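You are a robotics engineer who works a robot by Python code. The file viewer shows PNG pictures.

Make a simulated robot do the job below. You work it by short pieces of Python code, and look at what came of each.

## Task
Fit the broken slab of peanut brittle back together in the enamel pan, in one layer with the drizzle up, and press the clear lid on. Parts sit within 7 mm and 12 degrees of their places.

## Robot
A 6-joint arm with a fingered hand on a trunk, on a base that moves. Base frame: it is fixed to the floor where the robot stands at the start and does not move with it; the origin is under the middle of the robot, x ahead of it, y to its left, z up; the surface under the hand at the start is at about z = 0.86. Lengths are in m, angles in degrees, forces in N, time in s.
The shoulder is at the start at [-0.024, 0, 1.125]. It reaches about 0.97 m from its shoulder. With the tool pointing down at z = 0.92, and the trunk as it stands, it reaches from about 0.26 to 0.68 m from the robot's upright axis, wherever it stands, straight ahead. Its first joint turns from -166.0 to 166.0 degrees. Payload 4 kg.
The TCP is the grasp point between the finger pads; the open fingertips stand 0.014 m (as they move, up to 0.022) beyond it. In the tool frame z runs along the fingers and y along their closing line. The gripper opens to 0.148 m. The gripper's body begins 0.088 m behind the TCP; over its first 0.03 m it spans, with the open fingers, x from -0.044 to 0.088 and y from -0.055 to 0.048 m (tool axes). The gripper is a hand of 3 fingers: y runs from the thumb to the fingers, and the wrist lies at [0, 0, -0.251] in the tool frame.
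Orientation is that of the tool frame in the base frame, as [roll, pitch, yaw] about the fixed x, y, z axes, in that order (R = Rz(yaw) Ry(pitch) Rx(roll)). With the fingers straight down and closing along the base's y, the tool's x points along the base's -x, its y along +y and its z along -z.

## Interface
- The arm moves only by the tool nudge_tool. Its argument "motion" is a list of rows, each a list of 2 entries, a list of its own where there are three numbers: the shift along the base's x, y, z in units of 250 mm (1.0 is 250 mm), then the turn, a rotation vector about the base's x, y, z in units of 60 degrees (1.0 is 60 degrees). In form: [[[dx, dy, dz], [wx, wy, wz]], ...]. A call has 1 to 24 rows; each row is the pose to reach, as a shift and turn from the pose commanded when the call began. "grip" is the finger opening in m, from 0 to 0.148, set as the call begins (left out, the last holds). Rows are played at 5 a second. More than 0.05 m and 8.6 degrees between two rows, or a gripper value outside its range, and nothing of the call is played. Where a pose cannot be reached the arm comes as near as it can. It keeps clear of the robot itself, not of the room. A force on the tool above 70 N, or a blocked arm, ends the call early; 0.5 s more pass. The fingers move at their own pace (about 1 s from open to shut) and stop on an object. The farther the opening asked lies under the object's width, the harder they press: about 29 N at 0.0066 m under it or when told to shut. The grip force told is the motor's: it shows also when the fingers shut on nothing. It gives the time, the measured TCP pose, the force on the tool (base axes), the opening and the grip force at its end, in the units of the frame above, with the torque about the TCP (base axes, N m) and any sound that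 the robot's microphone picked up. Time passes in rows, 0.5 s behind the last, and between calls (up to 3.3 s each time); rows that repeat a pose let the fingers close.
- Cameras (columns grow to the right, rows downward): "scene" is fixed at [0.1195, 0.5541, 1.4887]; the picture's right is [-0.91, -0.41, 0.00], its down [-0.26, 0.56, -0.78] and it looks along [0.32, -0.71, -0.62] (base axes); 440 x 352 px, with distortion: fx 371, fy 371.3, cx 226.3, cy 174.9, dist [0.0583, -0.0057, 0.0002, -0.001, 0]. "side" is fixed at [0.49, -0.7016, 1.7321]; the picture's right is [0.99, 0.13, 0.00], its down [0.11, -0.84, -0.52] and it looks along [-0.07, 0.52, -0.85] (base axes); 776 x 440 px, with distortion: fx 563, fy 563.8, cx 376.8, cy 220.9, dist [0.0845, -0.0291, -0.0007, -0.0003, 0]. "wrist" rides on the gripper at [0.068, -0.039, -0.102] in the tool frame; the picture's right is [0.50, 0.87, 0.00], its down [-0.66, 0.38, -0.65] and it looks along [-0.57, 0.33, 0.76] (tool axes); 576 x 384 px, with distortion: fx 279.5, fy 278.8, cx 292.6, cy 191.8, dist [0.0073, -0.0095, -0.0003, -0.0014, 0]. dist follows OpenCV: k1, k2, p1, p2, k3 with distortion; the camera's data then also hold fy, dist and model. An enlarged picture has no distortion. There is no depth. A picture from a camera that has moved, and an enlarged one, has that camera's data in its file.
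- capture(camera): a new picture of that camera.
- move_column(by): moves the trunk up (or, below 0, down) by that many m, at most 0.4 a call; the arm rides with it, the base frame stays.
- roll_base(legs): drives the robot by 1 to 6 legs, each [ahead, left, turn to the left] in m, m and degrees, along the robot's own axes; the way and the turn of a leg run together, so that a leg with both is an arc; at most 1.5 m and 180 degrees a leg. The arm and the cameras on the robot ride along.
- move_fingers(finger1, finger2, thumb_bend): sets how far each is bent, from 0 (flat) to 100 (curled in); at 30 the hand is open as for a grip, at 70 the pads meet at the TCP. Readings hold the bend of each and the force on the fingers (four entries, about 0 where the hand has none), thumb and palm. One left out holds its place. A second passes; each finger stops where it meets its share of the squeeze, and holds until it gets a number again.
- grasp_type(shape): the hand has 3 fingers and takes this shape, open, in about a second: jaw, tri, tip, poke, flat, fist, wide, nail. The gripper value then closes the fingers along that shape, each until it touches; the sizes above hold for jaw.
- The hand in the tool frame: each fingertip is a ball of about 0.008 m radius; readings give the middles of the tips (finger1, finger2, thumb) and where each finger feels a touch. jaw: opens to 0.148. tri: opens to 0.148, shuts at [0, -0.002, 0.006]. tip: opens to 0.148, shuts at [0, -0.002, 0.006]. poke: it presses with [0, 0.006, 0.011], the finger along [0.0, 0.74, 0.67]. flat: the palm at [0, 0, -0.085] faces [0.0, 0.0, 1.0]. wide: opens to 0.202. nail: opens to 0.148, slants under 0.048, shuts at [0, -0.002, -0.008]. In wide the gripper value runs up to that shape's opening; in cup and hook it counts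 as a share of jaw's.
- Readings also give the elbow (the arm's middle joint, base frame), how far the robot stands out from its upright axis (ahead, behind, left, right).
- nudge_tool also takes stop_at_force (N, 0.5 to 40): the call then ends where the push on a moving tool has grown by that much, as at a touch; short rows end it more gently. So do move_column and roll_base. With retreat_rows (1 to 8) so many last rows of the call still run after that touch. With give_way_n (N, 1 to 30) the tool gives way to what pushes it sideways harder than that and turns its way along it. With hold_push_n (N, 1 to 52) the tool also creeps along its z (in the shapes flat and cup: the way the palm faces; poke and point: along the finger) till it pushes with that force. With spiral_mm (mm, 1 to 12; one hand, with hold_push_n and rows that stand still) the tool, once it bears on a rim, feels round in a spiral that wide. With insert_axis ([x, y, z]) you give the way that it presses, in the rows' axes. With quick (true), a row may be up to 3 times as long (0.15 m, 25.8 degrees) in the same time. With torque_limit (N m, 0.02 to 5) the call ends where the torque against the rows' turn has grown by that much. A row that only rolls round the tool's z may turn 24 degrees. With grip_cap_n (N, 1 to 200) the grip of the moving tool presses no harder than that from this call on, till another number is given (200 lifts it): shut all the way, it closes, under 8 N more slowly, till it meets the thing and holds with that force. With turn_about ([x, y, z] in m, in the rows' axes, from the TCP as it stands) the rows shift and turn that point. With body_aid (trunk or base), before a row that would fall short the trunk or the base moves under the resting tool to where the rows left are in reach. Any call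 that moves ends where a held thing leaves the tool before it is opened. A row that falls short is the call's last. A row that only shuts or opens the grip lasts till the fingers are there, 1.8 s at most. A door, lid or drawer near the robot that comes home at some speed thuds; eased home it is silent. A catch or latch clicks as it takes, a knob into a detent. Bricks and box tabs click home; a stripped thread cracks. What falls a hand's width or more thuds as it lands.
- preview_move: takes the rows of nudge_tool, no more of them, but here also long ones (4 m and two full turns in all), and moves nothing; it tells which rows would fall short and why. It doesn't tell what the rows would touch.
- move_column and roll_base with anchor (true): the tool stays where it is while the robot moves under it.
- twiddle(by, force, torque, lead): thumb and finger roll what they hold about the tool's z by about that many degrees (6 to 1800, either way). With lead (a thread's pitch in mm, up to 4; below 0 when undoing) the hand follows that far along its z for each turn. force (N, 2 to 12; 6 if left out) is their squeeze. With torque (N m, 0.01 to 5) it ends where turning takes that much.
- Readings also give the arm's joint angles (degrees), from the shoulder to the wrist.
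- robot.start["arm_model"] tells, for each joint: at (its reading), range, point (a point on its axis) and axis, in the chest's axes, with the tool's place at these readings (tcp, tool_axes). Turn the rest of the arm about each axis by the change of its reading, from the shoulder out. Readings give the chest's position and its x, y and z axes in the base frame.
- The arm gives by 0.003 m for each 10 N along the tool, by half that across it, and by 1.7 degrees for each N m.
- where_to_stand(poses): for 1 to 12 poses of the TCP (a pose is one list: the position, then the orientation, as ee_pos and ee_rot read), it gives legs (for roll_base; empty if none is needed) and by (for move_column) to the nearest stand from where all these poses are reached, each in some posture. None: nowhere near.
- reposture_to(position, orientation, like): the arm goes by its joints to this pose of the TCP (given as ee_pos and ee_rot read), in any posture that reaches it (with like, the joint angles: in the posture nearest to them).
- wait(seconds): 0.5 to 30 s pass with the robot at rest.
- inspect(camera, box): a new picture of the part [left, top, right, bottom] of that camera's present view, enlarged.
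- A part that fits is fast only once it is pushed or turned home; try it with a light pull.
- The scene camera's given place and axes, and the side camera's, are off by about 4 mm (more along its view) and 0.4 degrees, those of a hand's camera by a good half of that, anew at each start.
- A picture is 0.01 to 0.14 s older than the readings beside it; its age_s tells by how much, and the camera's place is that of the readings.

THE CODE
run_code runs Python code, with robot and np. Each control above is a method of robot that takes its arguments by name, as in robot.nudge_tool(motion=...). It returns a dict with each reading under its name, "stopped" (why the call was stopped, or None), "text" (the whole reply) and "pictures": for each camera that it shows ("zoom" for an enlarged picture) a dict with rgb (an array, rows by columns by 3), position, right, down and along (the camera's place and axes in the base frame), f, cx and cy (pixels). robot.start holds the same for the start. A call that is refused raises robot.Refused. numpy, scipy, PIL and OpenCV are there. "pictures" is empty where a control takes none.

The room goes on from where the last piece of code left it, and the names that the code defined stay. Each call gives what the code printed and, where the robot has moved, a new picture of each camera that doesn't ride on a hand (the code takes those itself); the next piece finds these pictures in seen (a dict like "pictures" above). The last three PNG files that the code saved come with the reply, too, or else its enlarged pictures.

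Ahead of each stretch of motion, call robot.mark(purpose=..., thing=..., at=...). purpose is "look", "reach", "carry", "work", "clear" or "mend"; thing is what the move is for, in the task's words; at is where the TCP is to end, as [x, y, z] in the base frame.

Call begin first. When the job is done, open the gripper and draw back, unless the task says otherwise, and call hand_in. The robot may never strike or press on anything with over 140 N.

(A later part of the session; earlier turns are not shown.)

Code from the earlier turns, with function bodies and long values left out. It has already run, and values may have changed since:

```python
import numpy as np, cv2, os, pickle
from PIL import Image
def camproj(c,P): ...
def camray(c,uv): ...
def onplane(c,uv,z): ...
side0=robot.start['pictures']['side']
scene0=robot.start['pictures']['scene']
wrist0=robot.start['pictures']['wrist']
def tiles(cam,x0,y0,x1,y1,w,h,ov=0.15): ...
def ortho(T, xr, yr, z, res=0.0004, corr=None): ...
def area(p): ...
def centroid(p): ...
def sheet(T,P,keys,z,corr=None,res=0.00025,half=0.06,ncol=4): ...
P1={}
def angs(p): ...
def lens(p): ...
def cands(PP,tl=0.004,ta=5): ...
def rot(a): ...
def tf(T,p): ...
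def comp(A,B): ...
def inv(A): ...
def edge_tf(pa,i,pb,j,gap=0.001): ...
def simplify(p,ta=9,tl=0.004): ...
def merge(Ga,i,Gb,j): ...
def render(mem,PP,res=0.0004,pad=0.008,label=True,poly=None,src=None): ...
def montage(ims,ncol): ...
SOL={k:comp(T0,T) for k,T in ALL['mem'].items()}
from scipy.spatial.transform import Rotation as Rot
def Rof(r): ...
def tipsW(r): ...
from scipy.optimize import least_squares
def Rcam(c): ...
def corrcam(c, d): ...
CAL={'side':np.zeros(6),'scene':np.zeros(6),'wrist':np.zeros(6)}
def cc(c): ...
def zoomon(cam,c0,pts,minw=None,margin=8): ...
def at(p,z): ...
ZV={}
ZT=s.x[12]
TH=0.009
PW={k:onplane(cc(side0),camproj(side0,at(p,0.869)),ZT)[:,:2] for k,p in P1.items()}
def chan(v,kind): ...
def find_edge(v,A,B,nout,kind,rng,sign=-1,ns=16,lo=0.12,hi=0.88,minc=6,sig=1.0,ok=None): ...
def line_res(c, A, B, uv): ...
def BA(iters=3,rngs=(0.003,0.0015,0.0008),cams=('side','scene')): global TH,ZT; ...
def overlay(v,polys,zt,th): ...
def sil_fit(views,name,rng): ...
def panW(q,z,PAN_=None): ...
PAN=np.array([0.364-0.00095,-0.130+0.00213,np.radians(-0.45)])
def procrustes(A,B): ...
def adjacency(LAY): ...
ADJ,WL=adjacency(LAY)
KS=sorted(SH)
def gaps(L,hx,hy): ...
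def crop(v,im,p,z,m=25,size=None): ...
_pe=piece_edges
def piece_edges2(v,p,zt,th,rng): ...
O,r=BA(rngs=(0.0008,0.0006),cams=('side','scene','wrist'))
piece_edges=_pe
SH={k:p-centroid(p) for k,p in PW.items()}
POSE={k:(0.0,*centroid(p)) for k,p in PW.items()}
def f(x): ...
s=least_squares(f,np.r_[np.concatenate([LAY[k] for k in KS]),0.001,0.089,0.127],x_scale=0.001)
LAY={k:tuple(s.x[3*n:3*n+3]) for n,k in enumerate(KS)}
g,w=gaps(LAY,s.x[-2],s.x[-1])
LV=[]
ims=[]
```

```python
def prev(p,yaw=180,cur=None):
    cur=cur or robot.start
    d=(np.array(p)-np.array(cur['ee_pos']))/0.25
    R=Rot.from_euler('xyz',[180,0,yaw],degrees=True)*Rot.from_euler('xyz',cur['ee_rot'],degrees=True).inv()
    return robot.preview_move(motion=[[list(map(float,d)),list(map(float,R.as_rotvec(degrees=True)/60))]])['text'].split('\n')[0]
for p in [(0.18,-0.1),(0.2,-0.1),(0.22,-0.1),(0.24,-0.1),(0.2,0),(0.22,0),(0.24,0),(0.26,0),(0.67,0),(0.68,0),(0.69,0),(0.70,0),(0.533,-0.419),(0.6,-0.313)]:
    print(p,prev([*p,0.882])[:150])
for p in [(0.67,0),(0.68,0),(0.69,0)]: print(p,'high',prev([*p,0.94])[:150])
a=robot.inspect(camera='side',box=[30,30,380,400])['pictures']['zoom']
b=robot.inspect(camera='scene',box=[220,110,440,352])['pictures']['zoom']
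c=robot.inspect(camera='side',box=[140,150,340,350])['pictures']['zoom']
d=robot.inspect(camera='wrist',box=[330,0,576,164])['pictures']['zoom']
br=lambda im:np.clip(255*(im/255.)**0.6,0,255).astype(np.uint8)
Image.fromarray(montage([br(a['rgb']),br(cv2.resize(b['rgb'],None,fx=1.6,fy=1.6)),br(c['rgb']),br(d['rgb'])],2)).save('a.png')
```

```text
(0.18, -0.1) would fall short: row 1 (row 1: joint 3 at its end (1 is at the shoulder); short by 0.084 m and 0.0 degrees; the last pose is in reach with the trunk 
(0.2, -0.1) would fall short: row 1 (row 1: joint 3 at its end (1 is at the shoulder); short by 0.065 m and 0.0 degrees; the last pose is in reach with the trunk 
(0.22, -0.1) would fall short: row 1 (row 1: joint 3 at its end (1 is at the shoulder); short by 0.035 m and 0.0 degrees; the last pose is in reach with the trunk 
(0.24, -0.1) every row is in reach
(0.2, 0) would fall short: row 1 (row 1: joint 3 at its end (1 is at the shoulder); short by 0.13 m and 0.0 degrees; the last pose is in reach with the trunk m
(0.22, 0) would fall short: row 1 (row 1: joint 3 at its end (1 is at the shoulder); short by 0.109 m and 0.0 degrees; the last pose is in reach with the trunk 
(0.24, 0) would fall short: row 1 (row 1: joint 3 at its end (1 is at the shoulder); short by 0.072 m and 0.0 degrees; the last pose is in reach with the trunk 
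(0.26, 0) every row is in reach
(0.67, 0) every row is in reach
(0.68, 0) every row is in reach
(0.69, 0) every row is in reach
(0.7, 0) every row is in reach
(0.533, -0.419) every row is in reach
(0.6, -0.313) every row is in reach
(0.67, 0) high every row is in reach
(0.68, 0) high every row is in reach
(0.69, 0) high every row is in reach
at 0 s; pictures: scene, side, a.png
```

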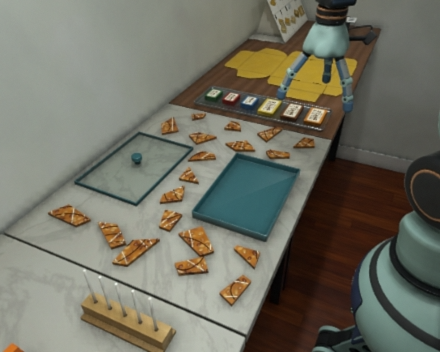

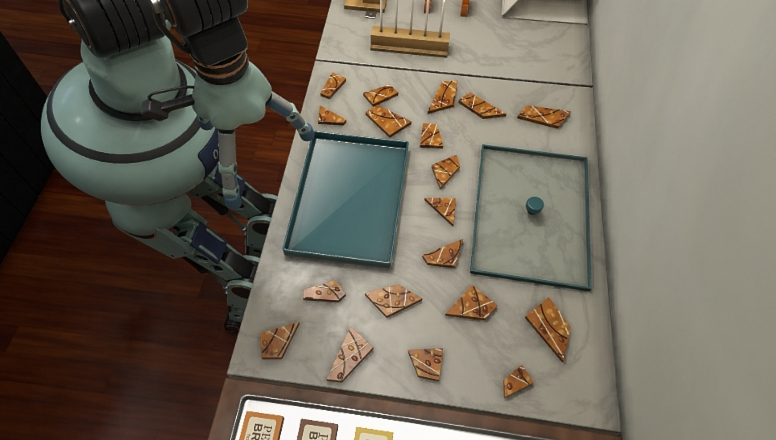

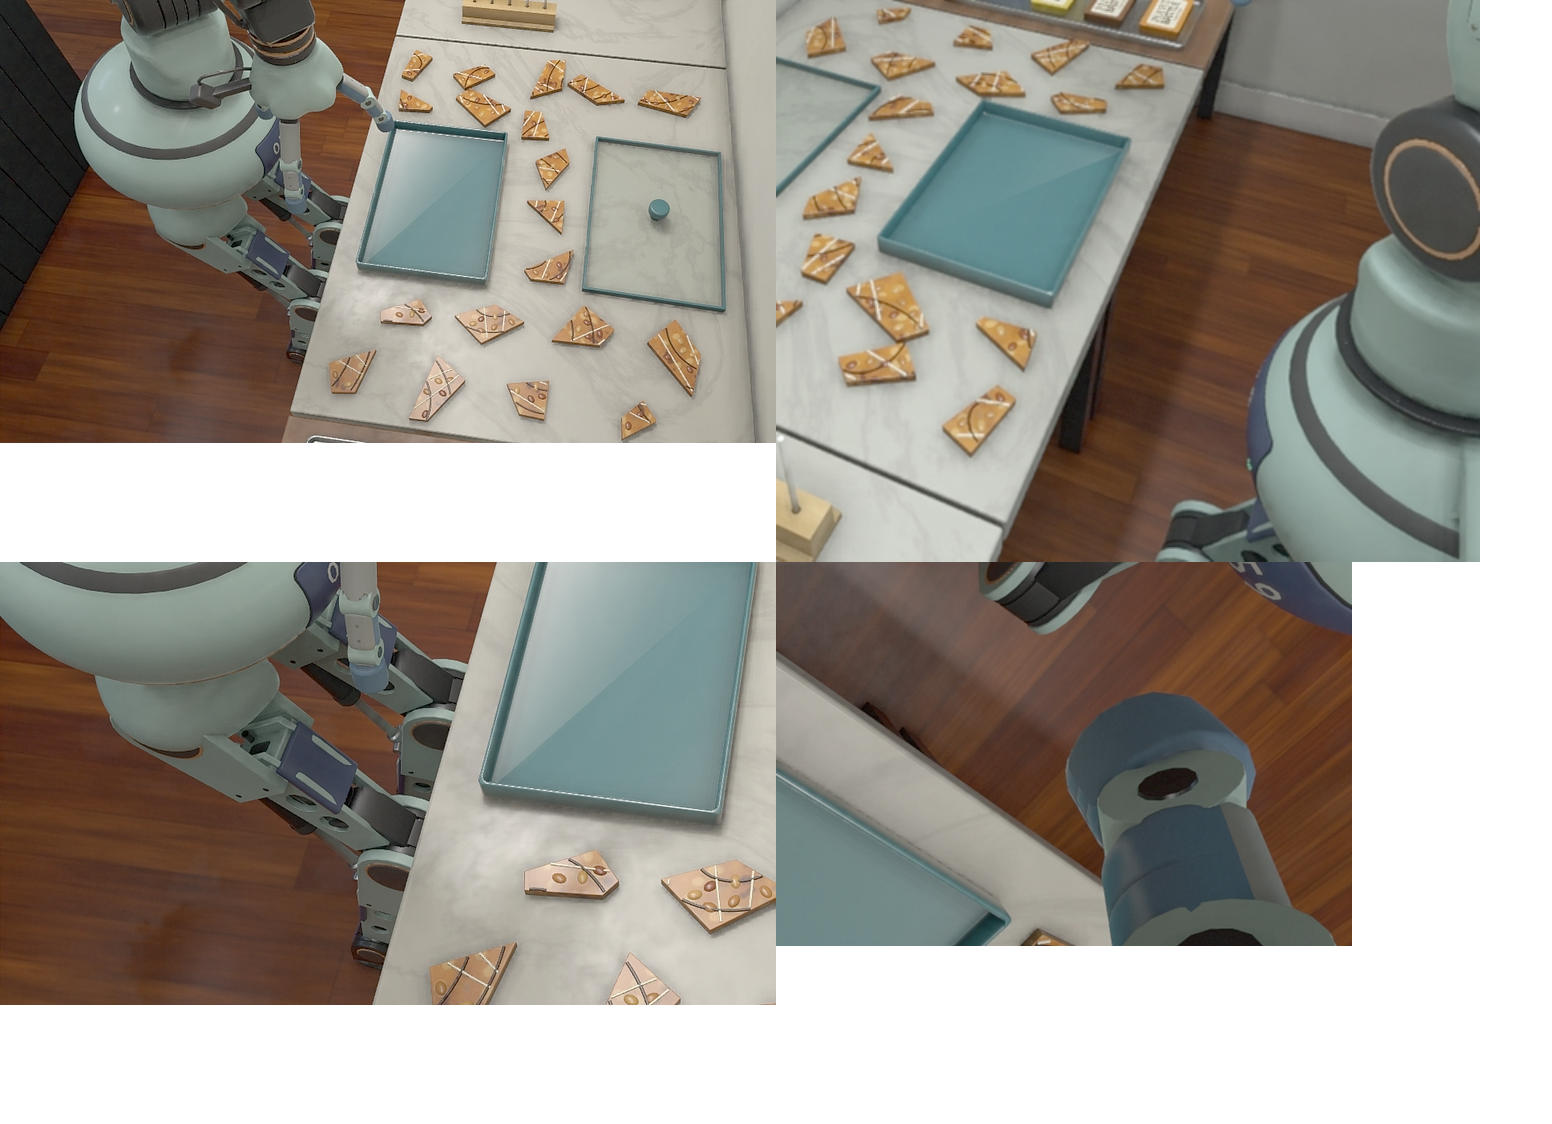

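```python
print(robot.preview_move(motion=[[[(0.21-0.2507)/0.25,(0+0.2377)/0.25,(0.882-1.1187)/0.25],[0,0,0]]])['text'])
from scipy.optimize import linprog
RB=0.008; HX,HY=0.0911,0.1311
FANG=np.radians([30,150,270])
def fdirs(yaw):
    # finger directions in the base xy-plane for ee_rot=[180,0,yaw] (yaw in rad)
    return np.stack([np.cos(yaw-FANG),np.sin(yaw-FANG)],-1)
def edges(p):
    e=np.roll(p,-1,0)-p; L=np.linalg.norm(e,axis=1); e=e/L[:,None]; n=np.c_[e[:,1],-e[:,0]]; return e,n,L
def contacts(p,c,yaw):
    e,n,L=edges(p); D=fdirs(yaw); h=((p-c)*n).sum(1)+RB; dn=D@n.T
    with np.errstate(divide='ignore'): rr=np.where(dn>1e-6,h/dn,np.inf)
    if (h<=0).any(): return None
    j=rr.argmin(1); r=rr[np.arange(3),j]; B=c+D*r[:,None]; t=((B-p[j])*e[j]).sum(1)
    return dict(r=r,j=j,B=B,C=B-RB*n[j],marg=np.minimum(t,L[j]-t),inc=np.degrees(np.arccos(np.clip(dn[np.arange(3),j],-1,1))),n=n[j])
def min_cone(C,n):
    # least friction angle for an internal squeeze (all three pressing)
    t=np.c_[-n[:,1],n[:,0]]
    for a in range(0,50,2):
        m=np.tan(np.radians(a)); F=np.vstack([-n+m*t,-n-m*t]); CC=np.vstack([C,C])-C.mean(0)
        A=np.vstack([F.T,(CC[:,0]*F[:,1]-CC[:,1]*F[:,0])*30]); S=-np.hstack([np.eye(3),np.eye(3)])
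        r=linprog(np.ones(6),A_ub=np.vstack([S,-S]),b_ub=np.r_[-np.ones(3),3*np.ones(3)],A_eq=A,b_eq=np.zeros(3))
        if r.status==0: return a
    return 99
def bary(C,q):
    return np.linalg.solve(np.vstack([C.T,np.ones(3)]),np.r_[q,1])
def equal_grasp(p,yaw):
    c=np.zeros(2)+centroid(p)
    for it in range(60):
        g=contacts(p,c,yaw)
        if g is None: return None
        d=(fdirs(yaw)*(g['r']-g['r'].mean())[:,None]).sum(0)*0.35; c=c+d
        if np.linalg.norm(d)<2e-6: g['c']=c; return g
    return None
WE={k:[w[1] for w in WL if w[0]==k] for k in KS}
for k in KS:
    p=tf(LAY[k],SH[k]); res=[]
    for y in range(0,120,2):
        g=equal_grasp(p,np.radians(y))
        if g is None or g['marg'].min()<0.003: continue
        wc=min((HX-abs(g['B'][:,0])).min(),(HY-abs(g['B'][:,1])).min())
        res.append((g['inc'].max(),y,wc,g))
    ok=[r for r in res if r[2]>0.011]
    for tag,L in (('free',ok),('any',res)):
        if L:
            m,y,wc,g=min(L,key=lambda r:r[0]); print(k,tag,len(L),'yaw',y,'r',round(g['r'][0]*1000,1),'edges',g['j'],'inc',np.round(g['inc']),'marg',np.round(g['marg']*1000),'wall',round(wc*1000),'cone',min_cone(g['C'],g['n']),'bary',np.round(bary(g['C'],centroid(p)),2))
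            break
    else: print(k,'none')
```

```text
would fall short: row 1 (row 1: joint 3 at its end (1 is at the shoulder); short by 0.119 m and 0.0 degrees; the last pose is in reach with the trunk moved by -0.15 m; with body_aid the robot looks for a place from which the rows are in reach)
fingertips at the last pose, as now bent (base frame): [[0.139, 0.04, 0.877], [0.281, 0.04, 0.877], [0.21, -0.083, 0.877]]
1 free 33 yaw 6 r 25.6 edges [3 2 1] inc [24.  4. 24.] marg [31. 17. 28.] wall 54 cone 6 bary [0.5  0.02 0.49]
2 free 35 yaw 116 r 27.8 edges [2 0 3] inc [25. 26.  6.] marg [26. 31. 18.] wall 34 cone 6 bary [0.44 0.44 0.12]
3 any 37 yaw 12 r 31.7 edges [3 1 0] inc [18. 29. 30.] marg [35. 27. 28.] wall -7 cone 6 bary [0.48 0.4  0.12]
4 free 16 yaw 70 r 28.9 edges [2 1 3] inc [ 8. 32. 31.] marg [15. 33. 27.] wall 17 cone 12 bary [-0.13  0.59  0.54]
5 free 15 yaw 112 r 31.3 edges [2 0 3] inc [35. 34. 21.] marg [33. 38. 14.] wall 34 cone 18 bary [ 0.58  0.57 -0.16]
6 any 33 yaw 46 r 24.2 edges [3 2 0] inc [16. 14. 15.] marg [21. 33. 21.] wall -7 cone 8 bary [0.14 0.46 0.4 ]
7 any 41 yaw 40 r 34.0 edges [1 0 2] inc [10. 20. 22.] marg [27. 37. 36.] wall -7 cone 6 bary [0.14 0.42 0.44]
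8 any 39 yaw 98 r 29.2 edges [3 1 0] inc [22. 21.  3.] marg [23. 19. 23.] wall -7 cone 2 bary [0.37 0.37 0.26]
9 free 9 yaw 104 r 29.4 edges [3 1 0] inc [33.  2.  9.] marg [21. 21. 17.] wall 11 cone 14 bary [0.25 0.43 0.32]
10 free 36 yaw 42 r 25.4 edges [1 0 2] inc [11. 11.  0.] marg [24. 24. 38.] wall 66 cone 2 bary [0.29 0.29 0.42]
11 free 32 yaw 14 r 27.6 edges [1 3 2] inc [21.  8. 21.] marg [23. 35. 24.] wall 44 cone 4 bary [0.3  0.45 0.25]
12 free 29 yaw 98 r 26.3 edges [0 3 2] inc [15. 22. 24.] marg [20. 22.  8.] wall 27 cone 6 bary [0.5  0.48 0.02]
13 free 34 yaw 66 r 34.0 edges [0 3 2] inc [23. 21. 25.] marg [32. 25.  7.] wall 30 cone 10 bary [0.38 0.27 0.35]
14 any 31 yaw 76 r 32.7 edges [0 3 2] inc [10. 15. 14.] marg [13. 33. 22.] wall -7 cone 6 bary [0.36 0.39 0.26]
15 any 32 yaw 26 r 37.2 edges [3 2 0] inc [ 9. 28. 26.] marg [25.  7. 43.] wall -7 cone 10 bary [0.23 0.35 0.42]
16 any 34 yaw 80 r 30.7 edges [3 2 1] inc [18. 19. 10.] marg [12. 28. 13.] wall -7 cone 4 bary [0.22 0.42 0.36]
17 free 9 yaw 40 r 28.5 edges [0 3 1] inc [26. 41. 39.] marg [ 6. 41. 30.] wall 43 cone 26 bary [-0.3   0.71  0.59]
18 any 21 yaw 16 r 30.1 edges [1 3 2] inc [15. 14.  0.] marg [15.  6. 28.] wall 2 cone 2 bary [0.3  0.29 0.41]
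19 any 28 yaw 66 r 23.9 edges [2 1 3] inc [ 4. 25. 24.] marg [15. 25.  9.] wall 2 cone 6 bary [0.22 0.41 0.37]
at 0 s; pictures: scene, side
```

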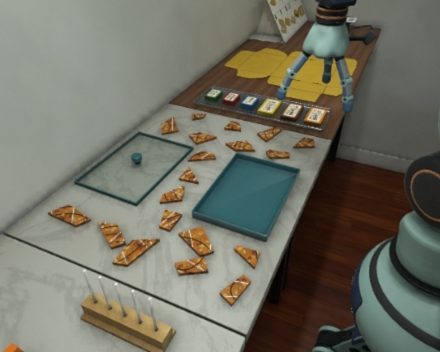

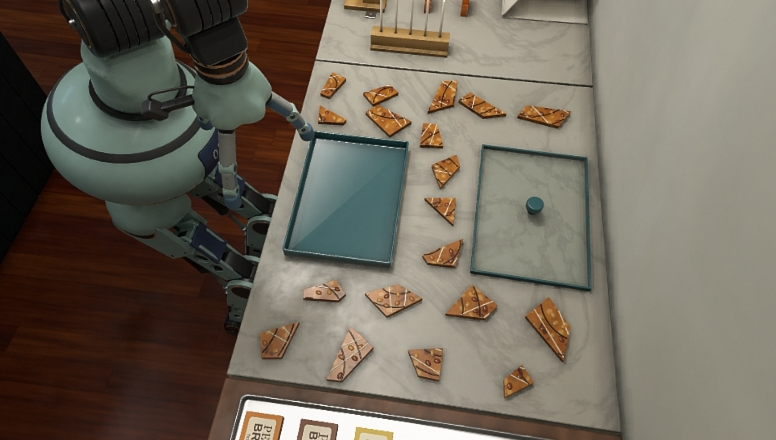

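```python
def search(p,wallclear=0.0105,step=0.0015,ystep=2,rmin=0.014,rmax=0.072,opn=0.003,marg=0.005,maxinc=46):
    e,n,L=edges(p); lo=p.min(0)-0.006; hi=p.max(0)+0.006
    X,Y=np.meshgrid(np.arange(lo[0],hi[0],step),np.arange(lo[1],hi[1],step)); Cs=np.c_[X.ravel(),Y.ravel()]
    h=((p[None]-Cs[:,None])*n[None]).sum(2)+RB; m=(h>0.003).all(1); Cs=Cs[m]; h=h[m]; out=[]; cen=centroid(p)
    for y in range(0,120,ystep):
        D=fdirs(np.radians(y)); dn=D@n.T
        rr=np.where(dn[None]>1e-6,h[:,None,:]/np.maximum(dn[None],1e-6),np.inf); j=rr.argmin(2); r=rr.min(2)
        B=Cs[:,None]+D[None]*r[...,None]; t=((B-p[j])*e[j]).sum(2); mg=np.minimum(t,L[j]-t)
        inc=np.degrees(np.arccos(np.clip(dn[np.arange(3)[None],j],-1,1)))
        Bo=B+D[None]*opn
        wc=np.minimum((HX-np.maximum(abs(B[...,0]),abs(Bo[...,0]))).min(1),(HY-np.maximum(abs(B[...,1]),abs(Bo[...,1]))).min(1))
        ok=(r.min(1)>rmin)&(r.max(1)<rmax)&(mg.min(1)>marg)&(inc.max(1)<maxinc)&(wc>wallclear)
        for i in np.where(ok)[0]:
            C=B[i]-RB*n[j[i]]
            out.append(dict(c=Cs[i],yaw=y,r=r[i],j=j[i],B=B[i],C=C,n=n[j[i]],inc=inc[i],marg=mg[i],wc=wc[i],bary=bary(C,cen)))
    return out
def gcost(g):
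    return g['inc'].max()+0.3*g['inc'].mean()+60*max(0,0.15-g['bary'].min())+150*(g['r'].max()-g['r'].min())+1500*max(0,0.009-g['marg'].min())
def gtxt(g): return f"yaw {g['yaw']} r {np.round(g['r']*1000)} edges {g['j']} inc {np.round(g['inc'])} marg {np.round(g['marg']*1000)} wall {round(g['wc']*1000)} cone {min_cone(g['C'],g['n'])} bary {np.round(g['bary'],2)}"
def drawlay(L,gr=None,res=0.0003,keys=None):
    W=int(0.23/res);Hh=int(0.31/res); im=np.full((Hh,W,3),255,np.uint8)
    px=lambda p:np.round(np.c_[(np.atleast_2d(p)[:,0]+0.115)/res,(0.155-np.atleast_2d(p)[:,1])/res]*16).astype(np.int32)
    cv2.polylines(im,[px(np.array([[-HX,-HY],[HX,-HY],[HX,HY],[-HX,HY]]))],True,(0,120,120),2,cv2.LINE_AA,4)
    for k in (keys or L):
        p=tf(L[k],SH[k]); cv2.fillPoly(im,[px(p)],(240,200,140),cv2.LINE_AA,4); c=px(centroid(p))[0]//16; cv2.putText(im,str(k),(c[0]-8,c[1]+6),0,0.6,(0,0,0),2)
        e,n,Ln=edges(p)
        for i in range(len(p)):
            c=px(p[i]+e[i]*Ln[i]/2-n[i]*0.003)[0]//16; cv2.putText(im,str(i),(c[0]-4,c[1]+4),0,0.35,(90,90,90),1)
    rs=np.random.RandomState(3)
    for k,g in (gr or {}).items():
        col=tuple(int(x) for x in rs.randint(0,220,3))
        for b in g['B']:
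            cv2.circle(im,tuple(px(b)[0]),int(RB/res*16),col,2,cv2.LINE_AA,4); cv2.line(im,tuple(px(b)[0]),tuple(px(g['c'])[0]),col,1,cv2.LINE_AA,4)
    return im
GS={};best={}
for k in [3,4,5,9,15,16,17,18,19,14,6,7,8]:
    GS[k]=search(tf(LAY[k],SH[k]))
    if not GS[k]: print(k,'none'); continue
    seen_=set()
    for g in sorted(GS[k],key=gcost):
        key=tuple(sorted(g['j']))
        if key in seen_: continue
        seen_.add(key); best.setdefault(k,g); print(k,round(gcost(g)),gtxt(g))
ks=list(best)
Image.fromarray(np.hstack([drawlay(LAY,{k:best[k] for k in ks if k in (3,15,16,18,19,14)}),drawlay(LAY,{k:best[k] for k in ks if k not in (3,15,16,18,19,14)})])).save('a.png')
```

```text
3 none
4 45 yaw 68 r [39. 38. 21.] edges [2 1 3] inc [ 6. 34. 29.] marg [10. 42. 22.] wall 11 cone 14 bary [0.13 0.49 0.38]
5 46 yaw 112 r [32. 33. 46.] edges [2 0 3] inc [35. 34. 21.] marg [41. 22. 15.] wall 17 cone 18 bary [0.44 0.4  0.16]
9 28 yaw 116 r [31. 29. 25.] edges [3 1 0] inc [21. 14. 21.] marg [22. 23. 27.] wall 11 cone 2 bary [0.39 0.45 0.15]
15 none
16 62 yaw 54 r [14. 60. 18.] edges [3 2 0] inc [ 8. 45. 33.] marg [ 8. 20. 15.] wall 11 cone 38 bary [0.22 0.48 0.3 ]
17 54 yaw 42 r [46. 34. 31.] edges [0 3 1] inc [24. 39. 41.] marg [10. 31. 21.] wall 20 cone 24 bary [0.17 0.43 0.4 ]
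18 21 yaw 16 r [38. 29. 18.] edges [1 3 2] inc [15. 14.  0.] marg [24. 19. 24.] wall 11 cone 4 bary [0.45 0.38 0.17]
19 46 yaw 54 r [17. 38. 15.] edges [2 1 3] inc [ 8. 37. 12.] marg [10. 19. 14.] wall 11 cone 34 bary [0.15 0.5  0.35]
14 none
6 none
7 none
8 none
at 0 s; pictures: a.png
```

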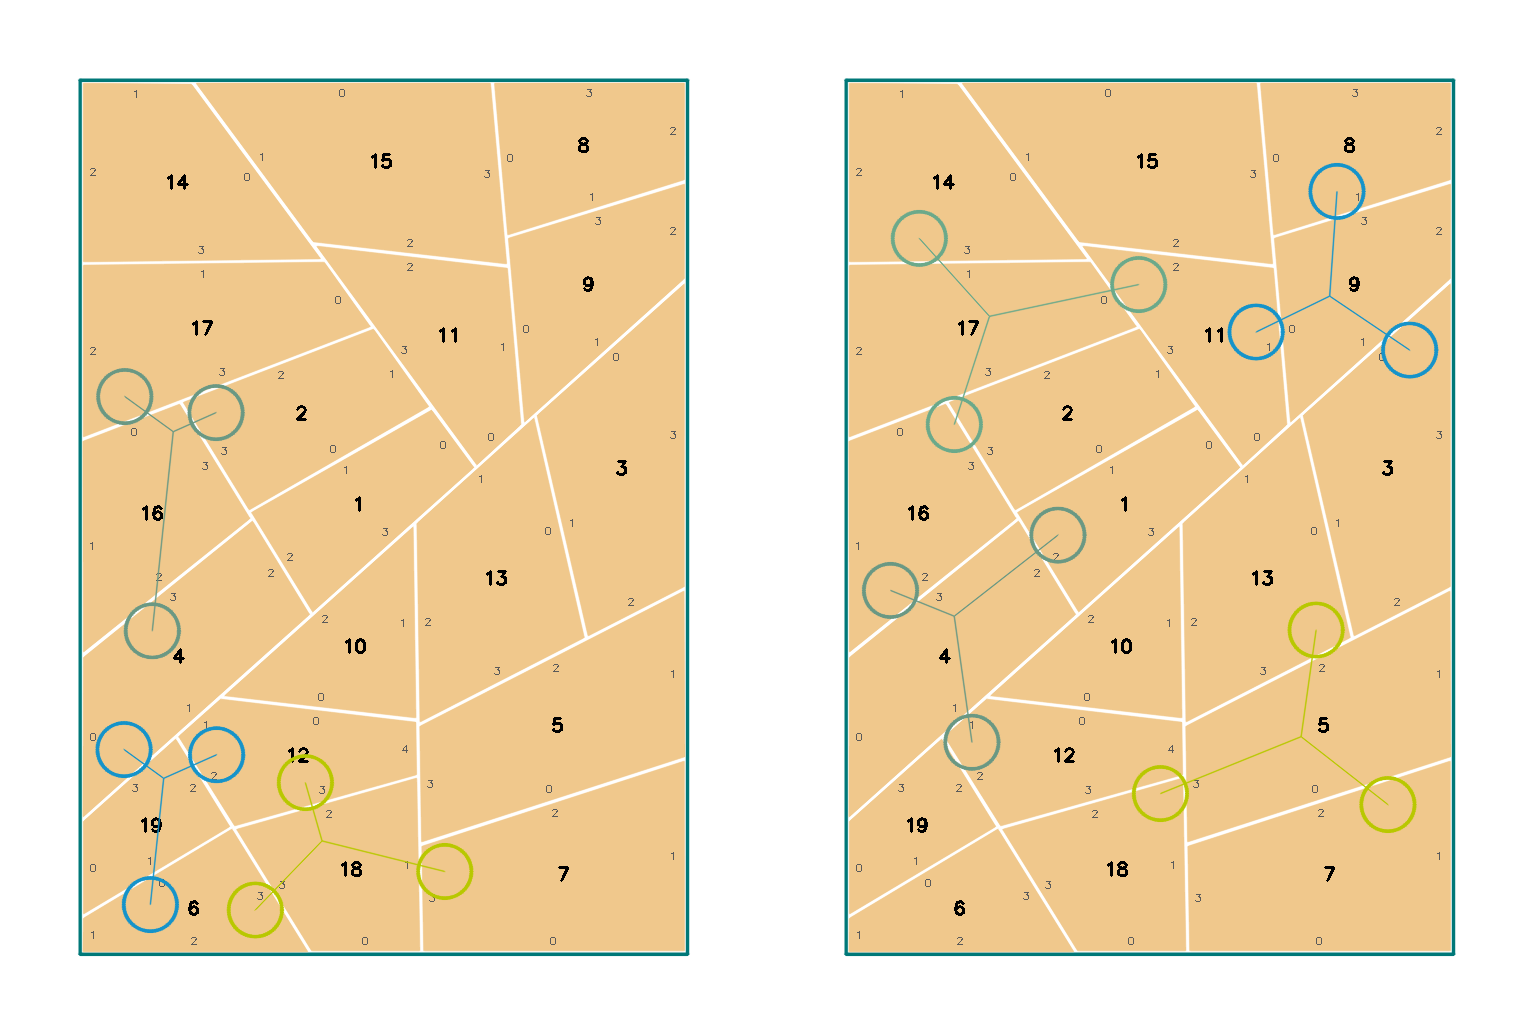

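```python
from scipy.optimize import minimize
ORDER=[7,6,8,5,3,9,15,14,17,16,19,4,18,12,13,11,10,2,1]
DROP={9,4,18,12,13,11,10,2,1}
def sat(p,q):
    e,n,L=edges(p); s1=((q[None]-p[:,None])*n[:,None]).sum(2).min(1).max()
    e,n,L=edges(q); s2=((p[None]-q[:,None])*n[:,None]).sum(2).min(1).max()
    return max(s1,s2)
adjset={(a[0],a[2]) for a in ADJ}
NEAR=[(a,b) for a in KS for b in KS if a<b and (a,b) not in adjset and sat(tf(LAY[a],SH[a]),tf(LAY[b],SH[b]))<0.006]
print(NEAR)
def allgaps(L):
    g,w=gaps(L,HX,HY); Q={k:tf(L[k],SH[k]) for k in L}
    nn=np.array([sat(Q[a],Q[b]) for a,b in NEAR]); return np.r_[g,w,nn]
GP=[(a[0],a[2]) for a in ADJ for _ in (0,1)]+[(w[0],0) for w in WL for _ in (0,1)]+NEAR
def plan_layout(fixed,start,order=None,drop=None,sig=0.0005,base=0.0009):
    order=order or ORDER; drop=DROP if drop is None else drop
    free=[k for k in KS if k not in fixed]
    rank=lambda k:-1 if (k==0 or k in fixed) else order.index(k)
    late=[max(a,b,key=rank) for a,b in GP]
    act=np.array([rank(l)>=0 for l in late]); off=np.array([0 if l in drop else base+(0.0002 if b==0 else 0) for l,(a,b) in zip(late,GP)])
    sc=np.array([30.,1000,1000]*len(free))
    def mk(x): 
        L=dict(fixed); L.update({k:tuple(np.array(start[k])+x[3*n:3*n+3]/sc[:3]) for n,k in enumerate(free)}); return L
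    def f(x):
        g=allgaps(mk(x)); dev=np.concatenate([(np.array(mk(x)[k])-np.array(LAY[k]))*sc[:3] for k in free])
        return np.r_[np.exp(np.minimum(-(g+off-0.0018)[act]/sig/2,12)),np.maximum(0,0.00035-g[act])*30000,0.05*dev]
    s=least_squares(f,np.zeros(3*len(free)),max_nfev=40)
    return mk(s.x)
def report(L,keys):
    g=allgaps(L)
    for k in keys:
        d={}
        for (a,b),x in zip(GP,g):
            if k in (a,b): o=b if a==k else a; d[o]=min(d.get(o,9),x)
        print(k,'dev',np.round((np.array(L[k][1:])-LAY[k][1:])*1000,1),round(np.degrees(L[k][0]-LAY[k][0]),1),{o:round(float(x)*1000,1) for o,x in d.items() if x<0.004})
TG=plan_layout({},LAY); report(TG,ORDER)
```

```text
[(1, 16), (2, 4), (3, 11), (5, 10), (6, 12), (11, 14), (12, 13), (15, 17), (18, 19)]
7 dev [ 0.5 -0.4] 0.2 {5: 0.6, 18: 1.7, 0: 0.4}
6 dev [-0.1 -0.5] 0.2 {19: 0.8, 18: 1.8, 0: 0.4, 12: 2.0}
8 dev [-0.9  0.5] 0.2 {15: 1.2, 9: 1.5, 0: 0.4}
5 dev [ 0.5 -1.1] 0.3 {3: 1.9, 7: 0.6, 13: 1.5, 12: 1.9, 18: 1.9, 0: 0.3}
3 dev [ 0.6 -0.1] 0.1 {9: 1.7, 13: 1.4, 5: 1.9, 0: 0.3}
9 dev [-0.1  0.3] 0.7 {3: 1.7, 8: 1.5, 11: 1.1, 15: 1.8, 13: 2.0, 0: 1.2}
15 dev [-0.8  0.6] 0.1 {8: 1.2, 9: 1.8, 11: 1.2, 14: 1.2, 0: 0.3}
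14 dev [-0.2 -0. ] -0.1 {15: 1.2, 17: 0.8, 0: 0.8, 11: 1.9}
17 dev [-0.6  0.5] 0.1 {2: 1.5, 11: 1.6, 14: 0.8, 16: 1.3, 0: 0.4}
16 dev [-0.6  0.4] 0.1 {2: 1.5, 4: 1.3, 17: 1.3, 0: 0.3, 1: 2.1}
19 dev [-0.2 -1.1] 0.1 {4: 1.9, 6: 0.8, 12: 2.0, 0: 0.8, 18: 2.2}
4 dev [0.1 0.5] 0.4 {1: 1.4, 10: 1.9, 12: 1.5, 19: 1.9, 16: 1.3, 0: 1.2, 2: 3.5}
18 dev [0.1 0.4] 0.3 {5: 1.9, 6: 1.8, 7: 1.7, 12: 1.3, 0: 1.4, 19: 2.2}
12 dev [-0.   0.3] 0.5 {4: 1.5, 5: 1.9, 10: 1.4, 19: 2.0, 18: 1.3, 6: 2.0, 13: 2.4}
13 dev [ 0.7 -0.6] 0.2 {1: 2.5, 3: 1.4, 5: 1.5, 9: 2.0, 10: 1.5, 11: 2.4, 12: 2.4}
11 dev [0.1 0.6] 0.4 {1: 1.5, 2: 1.5, 9: 1.1, 13: 2.4, 15: 1.2, 17: 1.6, 14: 1.9}
10 dev [0.6 0.4] 0.2 {1: 1.6, 4: 1.9, 12: 1.4, 13: 1.5}
2 dev [-0.2  0.4] 0.0 {1: 1.5, 11: 1.5, 17: 1.5, 16: 1.5, 4: 3.5}
1 dev [0.2 0.5] 0.0 {11: 1.5, 2: 1.5, 4: 1.4, 10: 1.6, 13: 2.5, 16: 2.1}
at 0 s; pictures: none, as the robot has not moved
```

```python
FLIP=np.pi
def panT(): return (PAN[2]+FLIP,PAN[0],PAN[1])
def pdist(P,poly):
    # signed distance of points (...,2) from a convex polygon
    e,n,L=edges(poly); d=P[...,None,:]-poly; t=np.clip((d*e).sum(-1),0,L); dist=np.linalg.norm(d-t[...,None]*e,axis=-1).min(-1)
    inside=((d*n).sum(-1)<0).all(-1); return np.where(inside,-dist,dist)
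def rect(hx,hy): return np.array([[-hx,-hy],[hx,-hy],[hx,hy],[-hx,hy]])
LIDP=np.array([[0.592,-0.259],[0.79,-0.261],[0.801,0.021],[0.602,0.024]])
def pick_clear(k,Bw,Dw,ontable,pre=0.005):
    # Bw: ball centres in base frame (...,3,2)
    cl=np.full(Bw.shape[:-2],1.0)
    for P in (Bw,Bw+Dw*pre):
        for o in ontable:
            if o!=k and np.linalg.norm(np.array(POSE[o][1:])-POSE[k][1:])<0.16: cl=np.minimum(cl,pdist(P,tf(POSE[o],SH[o])).min(-1)-0.009)
        cl=np.minimum(cl,pdist(P,tf(panT(),rect(HX+0.004,HY+0.004))).min(-1)-0.0105)
        cl=np.minimum(cl,pdist(P,LIDP).min(-1)-0.0095)
    return cl
def vsearch(p,step=0.0015,ystep=2,rmin=0.016,rmax=0.066,marg=0.005,maxinc=42):
    e,n,L=edges(p); lo=p.min(0)-0.004; hi=p.max(0)+0.004
    X,Y=np.meshgrid(np.arange(lo[0],hi[0],step),np.arange(lo[1],hi[1],step)); Cs=np.c_[X.ravel(),Y.ravel()]
    h=((p[None]-Cs[:,None])*n[None]).sum(2)+RB; m=(h>0.003).all(1); Cs=Cs[m]; h=h[m]; cen=centroid(p); out={k:[] for k in 'c yaw r j B inc marg D'.split()}
    for y in range(0,120,ystep):
        D=fdirs(np.radians(y)); dn=D@n.T
        Ci,hi_=Cs,h
        g=equal_grasp(p,np.radians(y))
        if g is not None: Ci=np.vstack([Cs,g['c']]); hi_=np.vstack([h,((p-g['c'])*n).sum(1)+RB])
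        rr=np.where(dn[None]>1e-6,hi_[:,None,:]/np.maximum(dn[None],1e-6),np.inf); j=rr.argmin(2); r=rr.min(2)
        B=Ci[:,None]+D[None]*r[...,None]; t=((B-p[j])*e[j]).sum(2); mg=np.minimum(t,L[j]-t)
        inc=np.degrees(np.arccos(np.clip(dn[np.arange(3)[None],j],-1,1)))
        ok=(r.min(1)>rmin)&(r.max(1)<rmax)&(mg.min(1)>marg)&(inc.max(1)<maxinc); N=ok.sum()
        for key,val in zip(out,(Ci[ok],np.full(N,y),r[ok],j[ok],B[ok],inc[ok],mg[ok],np.broadcast_to(D,(N,3,2)))): out[key].append(val)
    S={k:np.concatenate(v) for k,v in out.items()}; S['n']=n[S['j']]; S['C']=S['B']-RB*S['n']
    A=np.concatenate([S['C'].transpose(0,2,1),np.ones((len(S['C']),1,3))],1); S['bary']=np.linalg.solve(A,np.broadcast_to(np.r_[cen,1][:,None],(len(A),3,1)))[...,0]
    S['spread']=S['r'].max(1)-S['r'].min(1)
    S['cost']=S['inc'].max(1)+0.3*S['inc'].mean(1)+60*np.maximum(0,0.18-S['bary'].min(1))+150*S['spread']+8*(S['spread']>0.0003)+1500*np.maximum(0,0.010-S['marg'].min(1))
    return S
cr2=lambda a,b:a[...,0]*b[...,1]-a[...,1]*b[...,0]
def push_cone(C1,n1,C2,n2,cen,d):
    # least friction angle with which two contacts push the piece along d without turning it
    u=C2-C1; u=u/np.linalg.norm(u,axis=-1,keepdims=True)
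    a=cr2(C1-cen,d); b=cr2(C2-cen,d); w=b/(b-a)
    best=np.full(len(C1),180.)
    for q in np.linspace(-0.3,1.0,14):
        f1=w[:,None]*d+q*u; f2=(1-w)[:,None]*d-q*u
        a1=np.degrees(np.arctan2(abs(cr2(f1,-n1)),(f1*-n1).sum(1))); a2=np.degrees(np.arctan2(abs(cr2(f2,-n2)),(f2*-n2).sum(1)))
        best=np.minimum(best,np.maximum(a1,a2))
    return best,np.minimum(w,1-w)
def wallc(P): return np.minimum(HX-abs(P[...,0]),HY-abs(P[...,1]))
def plan_piece(k,L,placed,ontable,mode,top=1,opn=0.002):
    p=tf(L[k],SH[k]); S=vsearch(p); N=len(S['c']); cen=centroid(p)
    T=comp(POSE[k],inv(L[k])); S['pick']=pick_clear(k,tf(T,S['B']),S['D']@rot(T[0]).T,ontable)
    S['cost']=S['cost']+3000*np.maximum(0,0.003-S['pick'])+1000*(S['pick']<0.0005)
    obs=[tf(L[o],SH[o]) for o in placed if np.linalg.norm(np.array(L[o][1:])-L[k][1:])<0.15]
    Bo=S['B']+S['D']*opn
    def oc(P): 
        c=np.full(P.shape[:-1],1.0)
        for q in obs: c=np.minimum(c,pdist(P,q))
        return c
    res=[]
    if mode=='drop':
        S['wc']=np.minimum(wallc(S['B']),wallc(Bo)).min(1)
        cost=S['cost']+1000*(S['wc']<0.0108)+2000*np.maximum(0,0.013-S['wc'])
        for i in np.argsort(cost)[:top]: g={a:b[i] for a,b in S.items()}; g['cost']=cost[i]; g['over']=oc(Bo[i])<0.0095; res.append(g)
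        return res
    free=(np.minimum(wallc(S['B']),wallc(Bo))>0.0115)&(np.minimum(oc(S['B']),oc(Bo))>0.0095)
    for lead in range(3):
        a,b=(lead+1)%3,(lead+2)%3; idx=np.where(free[:,a]&free[:,b]&(S['cost']<500))[0]
        if not len(idx): continue
        ax=S['B'][idx,b]-S['B'][idx,a]; ax/=np.linalg.norm(ax,axis=1,keepdims=True); arm=abs(cr2(ax,S['B'][idx,lead]-S['B'][idx,a]))+1.5*opn
        rise=np.where(wallc(Bo[idx,lead])<0.012,0.0205,0.0105); tilt=np.degrees(np.arcsin(np.clip(rise/arm,0,1)))
        for ang in range(0,360,5):
            d=np.array([np.cos(np.radians(ang)),np.sin(np.radians(ang))])
            ss=np.arange(0.010,0.046,0.002); pc=np.array([min([wallc(p-d*s).min()]+[sat(p-d*s,q) for q in obs]) for s in ss])
            if pc.min()<0.0003 or pc.max()<0.0015: continue
            cone,w=push_cone(S['C'][idx,a],S['n'][idx,a],S['C'][idx,b],S['n'][idx,b],cen,d)
            m=np.where((cone<35)&(w>0.12))[0]
            if not len(m): continue
            P=Bo[idx[m]][:,None]-d*ss[None,:,None,None]
            okk=(wallc(P)>0.0115).all(2)&(oc(P)>0.0095).all(2)&(pc>0.0015)[None]
            si=okk.argmax(1); good=okk.any(1)
            cost=S['cost'][idx[m]]+0.7*cone[m]+50*np.maximum(0,0.35-w[m])+0.4*tilt[m]+2*np.maximum(0,tilt[m]-28)+400*ss[si]+3000*np.maximum(0,0.003-pc[si])+1000*~good
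            q=int(cost.argmin()); i=idx[m[q]]; g={a_:b_[i] for a_,b_ in S.items()}
            g.update(cost=cost[q],lead=lead,d=d,ang=ang,s=ss[si[q]],pcone=cone[m[q]],w=w[m[q]],tilt=tilt[m[q]],pc=pc[si[q]],wc=min(wallc(Bo[i,a]),wallc(Bo[i,b]))); res.append(g)
    return sorted(res,key=lambda g:g['cost'])[:top]
def ptxt(g):
    s=f"cost {g['cost']:.0f} "+gtxt(g)+f" pick {g['pick']*1000:.1f}"
    if 'lead' in g: s+=f" | lead {g['lead']} dir {g['ang']} s {g['s']*1000:.0f} pcone {g['pcone']:.0f} w {g['w']:.2f} tilt {g['tilt']:.0f} pc {g['pc']*1000:.1f}"
    else: s+=f" over {g['over']}"
    return s
PL={}
for n,k in enumerate(ORDER):
    r=plan_piece(k,TG,ORDER[:n],ORDER[n:],'drop' if k in DROP else 'slide')
    if r: PL[k]=r[0]; print(k,ptxt(r[0]))
    else: print(k,'none')
```

```text
7 cost 75 yaw 116 r [17. 50. 59.] edges [2 1 3] inc [22. 34. 25.] marg [31. 10. 12.] wall 12 cone 16 bary [0.32 0.35 0.33] pick 4.5 | lead 1 dir 330 s 24 pcone 1 w 0.44 tilt 19 pc 12.5
6 cost 53 yaw 48 r [23. 32. 16.] edges [3 2 0] inc [14. 12. 17.] marg [13. 30. 18.] wall 24 cone 10 bary [0.2  0.52 0.28] pick 13.7 | lead 1 dir 255 s 22 pcone 2 w 0.40 tilt 28 pc 6.6
8 cost 53 yaw 98 r [29. 29. 29.] edges [3 1 0] inc [22. 20.  3.] marg [23. 19. 22.] wall 17 cone 2 bary [0.37 0.37 0.26] pick 21.0 | lead 0 dir 75 s 22 pcone 10 w 0.39 tilt 26 pc 7.6
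5 cost 70 yaw 112 r [32. 34. 49.] edges [2 0 3] inc [35. 34. 21.] marg [37. 18. 15.] wall 37 cone 18 bary [0.41 0.37 0.22] pick 15.2 | lead 1 dir 325 s 24 pcone 1 w 0.35 tilt 11 pc 19.9
3 cost 63 yaw 18 r [32. 32. 32.] edges [3 1 0] inc [12. 35. 24.] marg [35. 32. 22.] wall 34 cone 6 bary [0.47 0.35 0.18] pick 2.3 | lead 0 dir 345 s 22 pcone 1 w 0.42 tilt 24 pc 16.7
9 cost 38 yaw 116 r [39. 21. 29.] edges [3 1 0] inc [22. 13. 20.] marg [27. 26. 20.] wall 13 cone 4 bary [0.43 0.37 0.19] pick 28.7 over [ True  True False]
15 cost 65 yaw 90 r [39. 39. 39.] edges [0 2 1] inc [30. 36. 36.] marg [21. 25. 26.] wall 26 cone 18 bary [0.39 0.36 0.25] pick 23.8 | lead 0 dir 65 s 24 pcone 1 w 0.40 tilt 20 pc 13.3
14 none
17 cost 99 yaw 42 r [46. 35. 31.] edges [0 3 1] inc [24. 39. 41.] marg [10. 29. 20.] wall 30 cone 24 bary [0.19 0.42 0.39] pick 50.6 | lead 2 dir 135 s 26 pcone 31 w 0.35 tilt 11 pc 18.8
16 cost 45 yaw 80 r [31. 31. 31.] edges [3 2 1] inc [18. 19. 10.] marg [12. 29. 13.] wall 34 cone 4 bary [0.22 0.42 0.36] pick 46.2 | lead 2 dir 160 s 24 pcone 2 w 0.36 tilt 25 pc 17.1
19 cost 81 yaw 54 r [16. 36. 17.] edges [2 1 3] inc [ 8. 37. 12.] marg [12. 21. 13.] wall 12 cone 32 bary [0.07 0.52 0.41] pick 94.1 | lead 1 dir 240 s 38 pcone 1 w 0.35 tilt 13 pc 19.3
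4 cost 57 yaw 64 r [40. 44. 17.] edges [2 1 3] inc [ 2. 38. 25.] marg [10. 36. 25.] wall 13 cone 20 bary [0.18 0.47 0.35] pick 74.1 over [False  True  True]
18 cost 30 yaw 16 r [41. 26. 18.] edges [1 3 2] inc [15. 14.  0.] marg [22. 21. 21.] wall 13 cone 6 bary [0.47 0.35 0.19] pick 52.8 over [ True  True False]
12 cost 39 yaw 100 r [26. 24. 32.] edges [0 3 2] inc [14. 24. 23.] marg [26. 28. 11.] wall 27 cone 6 bary [0.43 0.39 0.18] pick 20.3 over [False  True  True]
13 cost 35 yaw 68 r [34. 34. 34.] edges [0 3 2] inc [25. 19. 23.] marg [33. 27.  8.] wall 28 cone 8 bary [0.37 0.28 0.35] pick 10.6 over [ True  True False]
11 cost 34 yaw 14 r [28. 28. 28.] edges [1 3 2] inc [21.  7. 20.] marg [22. 35. 24.] wall 42 cone 2 bary [0.3  0.45 0.25] pick 0.5 over [ True False  True]
10 cost 14 yaw 42 r [25. 25. 25.] edges [1 0 2] inc [11. 11.  0.] marg [24. 24. 38.] wall 64 cone 2 bary [0.29 0.29 0.42] pick 16.2 over [ True  True  True]
2 cost 35 yaw 116 r [28. 28. 28.] edges [2 0 3] inc [25. 26.  6.] marg [26. 31. 18.] wall 32 cone 6 bary [0.44 0.44 0.12] pick 55.6 over [ True False  True]
1 cost 38 yaw 6 r [25. 32. 25.] edges [3 2 1] inc [24.  4. 24.] marg [27. 17. 27.] wall 53 cone 4 bary [0.4  0.19 0.4 ] pick 111.9 over [ True  True  True]
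at 0 s; pictures: none, as the robot has not moved
```

```python
RING=[14,15,8,9,3,5,7,18,6,19,4,16,17]
import itertools,time
t0=time.time(); TAB={}
for n,k in enumerate(RING):
    a,b=RING[n-1],RING[(n+1)%13]
    for pl in ([],[a],[b],[a,b]):
        if len(pl)==2 and k not in (9,18,8,14,6): continue
        r=plan_piece(k,TG,pl,[k],'slide'); TAB[k,tuple(pl)]=r[0] if r else None
        print(k,pl,ptxt(r[0]) if r else 'none')
print(time.time()-t0)
```

```text
14 [] cost 49 yaw 74 r [35. 22. 37.] edges [0 3 2] inc [ 8. 13. 16.] marg [24. 33. 24.] wall 14 cone 2 bary [0.44 0.2  0.36] pick 13.4 | lead 2 dir 170 s 22 pcone 2 w 0.38 tilt 23 pc 4.7
14 [17] none
14 [15] none
14 [17, 15] none
15 [] cost 60 yaw 18 r [46. 46. 19.] edges [3 1 0] inc [17. 12. 18.] marg [20. 10. 41.] wall 20 cone 2 bary [0.35 0.42 0.23] pick 26.8 | lead 2 dir 65 s 24 pcone 6 w 0.35 tilt 27 pc 22.1
15 [14] cost 66 yaw 40 r [38. 38. 38.] edges [3 2 0] inc [ 5. 14. 40.] marg [15. 13. 36.] wall 15 cone 20 bary [0.26 0.4  0.34] pick 31.6 | lead 2 dir 130 s 28 pcone 1 w 0.40 tilt 20 pc 3.0
15 [8] cost 65 yaw 90 r [39. 39. 39.] edges [0 2 1] inc [30. 36. 36.] marg [21. 25. 26.] wall 26 cone 18 bary [0.39 0.36 0.25] pick 23.8 | lead 0 dir 65 s 24 pcone 1 w 0.40 tilt 20 pc 13.3
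8 [] cost 53 yaw 98 r [29. 29. 29.] edges [3 1 0] inc [22. 20.  3.] marg [23. 19. 22.] wall 17 cone 2 bary [0.37 0.37 0.26] pick 30.2 | lead 0 dir 75 s 22 pcone 10 w 0.39 tilt 26 pc 7.6
8 [15] none
8 [9] none
8 [15, 9] none
9 [] cost 43 yaw 116 r [29. 29. 29.] edges [3 1 0] inc [22. 13. 20.] marg [26. 18. 25.] wall 30 cone 4 bary [0.32 0.41 0.27] pick 25.7 | lead 1 dir 320 s 10 pcone 1 w 0.42 tilt 26 pc 8.8
9 [8] cost 58 yaw 110 r [28. 33. 23.] edges [3 1 0] inc [28.  7. 14.] marg [24. 24. 19.] wall 12 cone 6 bary [0.35 0.47 0.18] pick 28.6 | lead 0 dir 80 s 20 pcone 2 w 0.37 tilt 14 pc 4.6
9 [3] cost 46 yaw 116 r [29. 29. 29.] edges [3 1 0] inc [22. 13. 20.] marg [26. 18. 25.] wall 30 cone 4 bary [0.32 0.41 0.27] pick 25.7 | lead 1 dir 320 s 18 pcone 1 w 0.42 tilt 26 pc 14.9
9 [8, 3] none
3 [] cost 61 yaw 18 r [32. 32. 32.] edges [3 1 0] inc [12. 35. 24.] marg [35. 32. 22.] wall 34 cone 6 bary [0.47 0.35 0.18] pick 101.1 | lead 0 dir 345 s 22 pcone 1 w 0.42 tilt 24 pc 21.6
3 [9] cost 97 yaw 68 r [33. 42. 34.] edges [3 2 1] inc [38. 19. 35.] marg [44. 14. 11.] wall 12 cone 18 bary [0.46 0.17 0.37] pick 110.2 | lead 0 dir 45 s 30 pcone 27 w 0.39 tilt 22 pc 3.2
3 [5] cost 61 yaw 18 r [32. 32. 32.] edges [3 1 0] inc [12. 35. 24.] marg [35. 32. 22.] wall 34 cone 6 bary [0.47 0.35 0.18] pick 101.1 | lead 0 dir 345 s 22 pcone 1 w 0.42 tilt 24 pc 16.7
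5 [] cost 64 yaw 112 r [32. 34. 49.] edges [2 0 3] inc [35. 34. 21.] marg [37. 18. 15.] wall 37 cone 18 bary [0.41 0.37 0.22] pick 52.6 | lead 1 dir 325 s 10 pcone 1 w 0.35 tilt 11 pc 8.5
5 [3] cost 76 yaw 52 r [45. 30. 31.] edges [1 0 2] inc [21. 26. 25.] marg [24. 40. 27.] wall 35 cone 12 bary [0.22 0.38 0.4 ] pick 58.4 | lead 0 dir 30 s 24 pcone 22 w 0.48 tilt 19 pc 3.0
5 [7] cost 70 yaw 112 r [32. 34. 49.] edges [2 0 3] inc [35. 34. 21.] marg [37. 18. 15.] wall 37 cone 18 bary [0.41 0.37 0.22] pick 52.6 | lead 1 dir 325 s 24 pcone 1 w 0.35 tilt 11 pc 19.9
7 [] cost 75 yaw 116 r [17. 50. 59.] edges [2 1 3] inc [22. 34. 25.] marg [31. 10. 12.] wall 12 cone 16 bary [0.32 0.35 0.33] pick 6.6 | lead 1 dir 330 s 24 pcone 1 w 0.44 tilt 19 pc 12.5
7 [5] none
7 [18] none
18 [] cost 39 yaw 16 r [39. 27. 19.] edges [1 3 2] inc [15. 14.  0.] marg [22. 20. 22.] wall 12 cone 6 bary [0.45 0.35 0.19] pick 127.8 | lead 0 dir 350 s 10 pcone 2 w 0.41 tilt 11 pc 3.2
18 [7] cost 42 yaw 16 r [42. 24. 19.] edges [1 3 2] inc [15. 14.  0.] marg [20. 21. 19.] wall 13 cone 6 bary [0.47 0.3  0.23] pick 126.9 | lead 0 dir 355 s 18 pcone 1 w 0.35 tilt 11 pc 3.0
18 [6] cost 43 yaw 16 r [42. 23. 21.] edges [1 3 2] inc [15. 14.  0.] marg [19. 20. 19.] wall 20 cone 6 bary [0.46 0.27 0.27] pick 126.8 | lead 1 dir 215 s 18 pcone 1 w 0.43 tilt 15 pc 11.8
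18 [7, 6] cost 90 yaw 46 r [22. 46. 22.] edges [1 0 2] inc [15. 14. 30.] marg [ 9.  7. 27.] wall 44 cone 6 bary [0.18 0.44 0.38] pick 129.4 | lead 1 dir 275 s 22 pcone 16 w 0.15 tilt 20 pc 3.2
6 [] cost 53 yaw 48 r [23. 32. 16.] edges [3 2 0] inc [14. 12. 17.] marg [13. 30. 18.] wall 24 cone 10 bary [0.2  0.52 0.28] pick 13.7 | lead 1 dir 255 s 22 pcone 2 w 0.40 tilt 28 pc 6.6
6 [18] none
6 [19] none
6 [18, 19] none
19 [] cost 58 yaw 66 r [24. 24. 24.] edges [2 1 3] inc [ 4. 25. 24.] marg [15. 25.  9.] wall 15 cone 6 bary [0.22 0.41 0.37] pick 138.1 | lead 2 dir 180 s 12 pcone 1 w 0.49 tilt 32 pc 11.1
19 [6] cost 81 yaw 54 r [16. 36. 17.] edges [2 1 3] inc [ 8. 37. 12.] marg [12. 21. 13.] wall 12 cone 32 bary [0.07 0.52 0.41] pick 134.4 | lead 1 dir 240 s 38 pcone 1 w 0.35 tilt 13 pc 19.3
19 [4] cost 64 yaw 66 r [24. 24. 24.] edges [2 1 3] inc [ 4. 25. 24.] marg [15. 25.  9.] wall 15 cone 6 bary [0.22 0.41 0.37] pick 138.1 | lead 2 dir 180 s 26 pcone 1 w 0.49 tilt 32 pc 11.1
4 [] cost 62 yaw 82 r [64. 19. 31.] edges [2 1 0] inc [20. 20.  8.] marg [10. 33. 10.] wall 32 cone 8 bary [0.37 0.35 0.28] pick 56.8 | lead 2 dir 180 s 22 pcone 4 w 0.45 tilt 26 pc 23.2
4 [19] cost 71 yaw 66 r [29. 29. 29.] edges [2 1 3] inc [ 4. 36. 27.] marg [14. 36. 29.] wall 16 cone 14 bary [-0.11  0.59  0.52] pick 77.3 | lead 1 dir 250 s 10 pcone 1 w 0.38 tilt 13 pc 4.6
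4 [16] cost 62 yaw 82 r [64. 19. 31.] edges [2 1 0] inc [20. 20.  8.] marg [10. 33. 10.] wall 32 cone 8 bary [0.37 0.35 0.28] pick 56.8 | lead 2 dir 180 s 22 pcone 4 w 0.45 tilt 26 pc 15.3
16 [] cost 45 yaw 80 r [31. 31. 31.] edges [3 2 1] inc [18. 19. 10.] marg [12. 29. 13.] wall 34 cone 4 bary [0.22 0.42 0.36] pick 110.0 | lead 2 dir 160 s 24 pcone 2 w 0.36 tilt 25 pc 22.9
16 [4] none
16 [17] cost 45 yaw 80 r [31. 31. 31.] edges [3 2 1] inc [18. 19. 10.] marg [12. 29. 13.] wall 34 cone 4 bary [0.22 0.42 0.36] pick 110.0 | lead 2 dir 160 s 24 pcone 2 w 0.36 tilt 25 pc 17.1
17 [] cost 61 yaw 102 r [31. 31. 31.] edges [1 3 2] inc [19. 21. 12.] marg [31. 42. 24.] wall 32 cone 6 bary [0.46 0.5  0.04] pick 105.6 | lead 2 dir 125 s 38 pcone 2 w 0.39 tilt 25 pc 22.2
17 [16] cost 64 yaw 100 r [28. 30. 39.] edges [1 3 2] inc [21. 19. 10.] marg [32. 42. 24.] wall 41 cone 4 bary [0.37 0.42 0.21] pick 107.1 | lead 2 dir 220 s 28 pcone 12 w 0.37 tilt 21 pc 10.4
17 [14] cost 79 yaw 64 r [53. 16. 51.] edges [0 3 2] inc [ 2. 17. 26.] marg [ 5. 39.  6.] wall 40 cone 18 bary [0.25 0.44 0.32] pick 120.0 | lead 2 dir 170 s 22 pcone 16 w 0.44 tilt 19 pc 4.9
46.486549615859985
at 0 s; pictures: none, as the robot has not moved
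```

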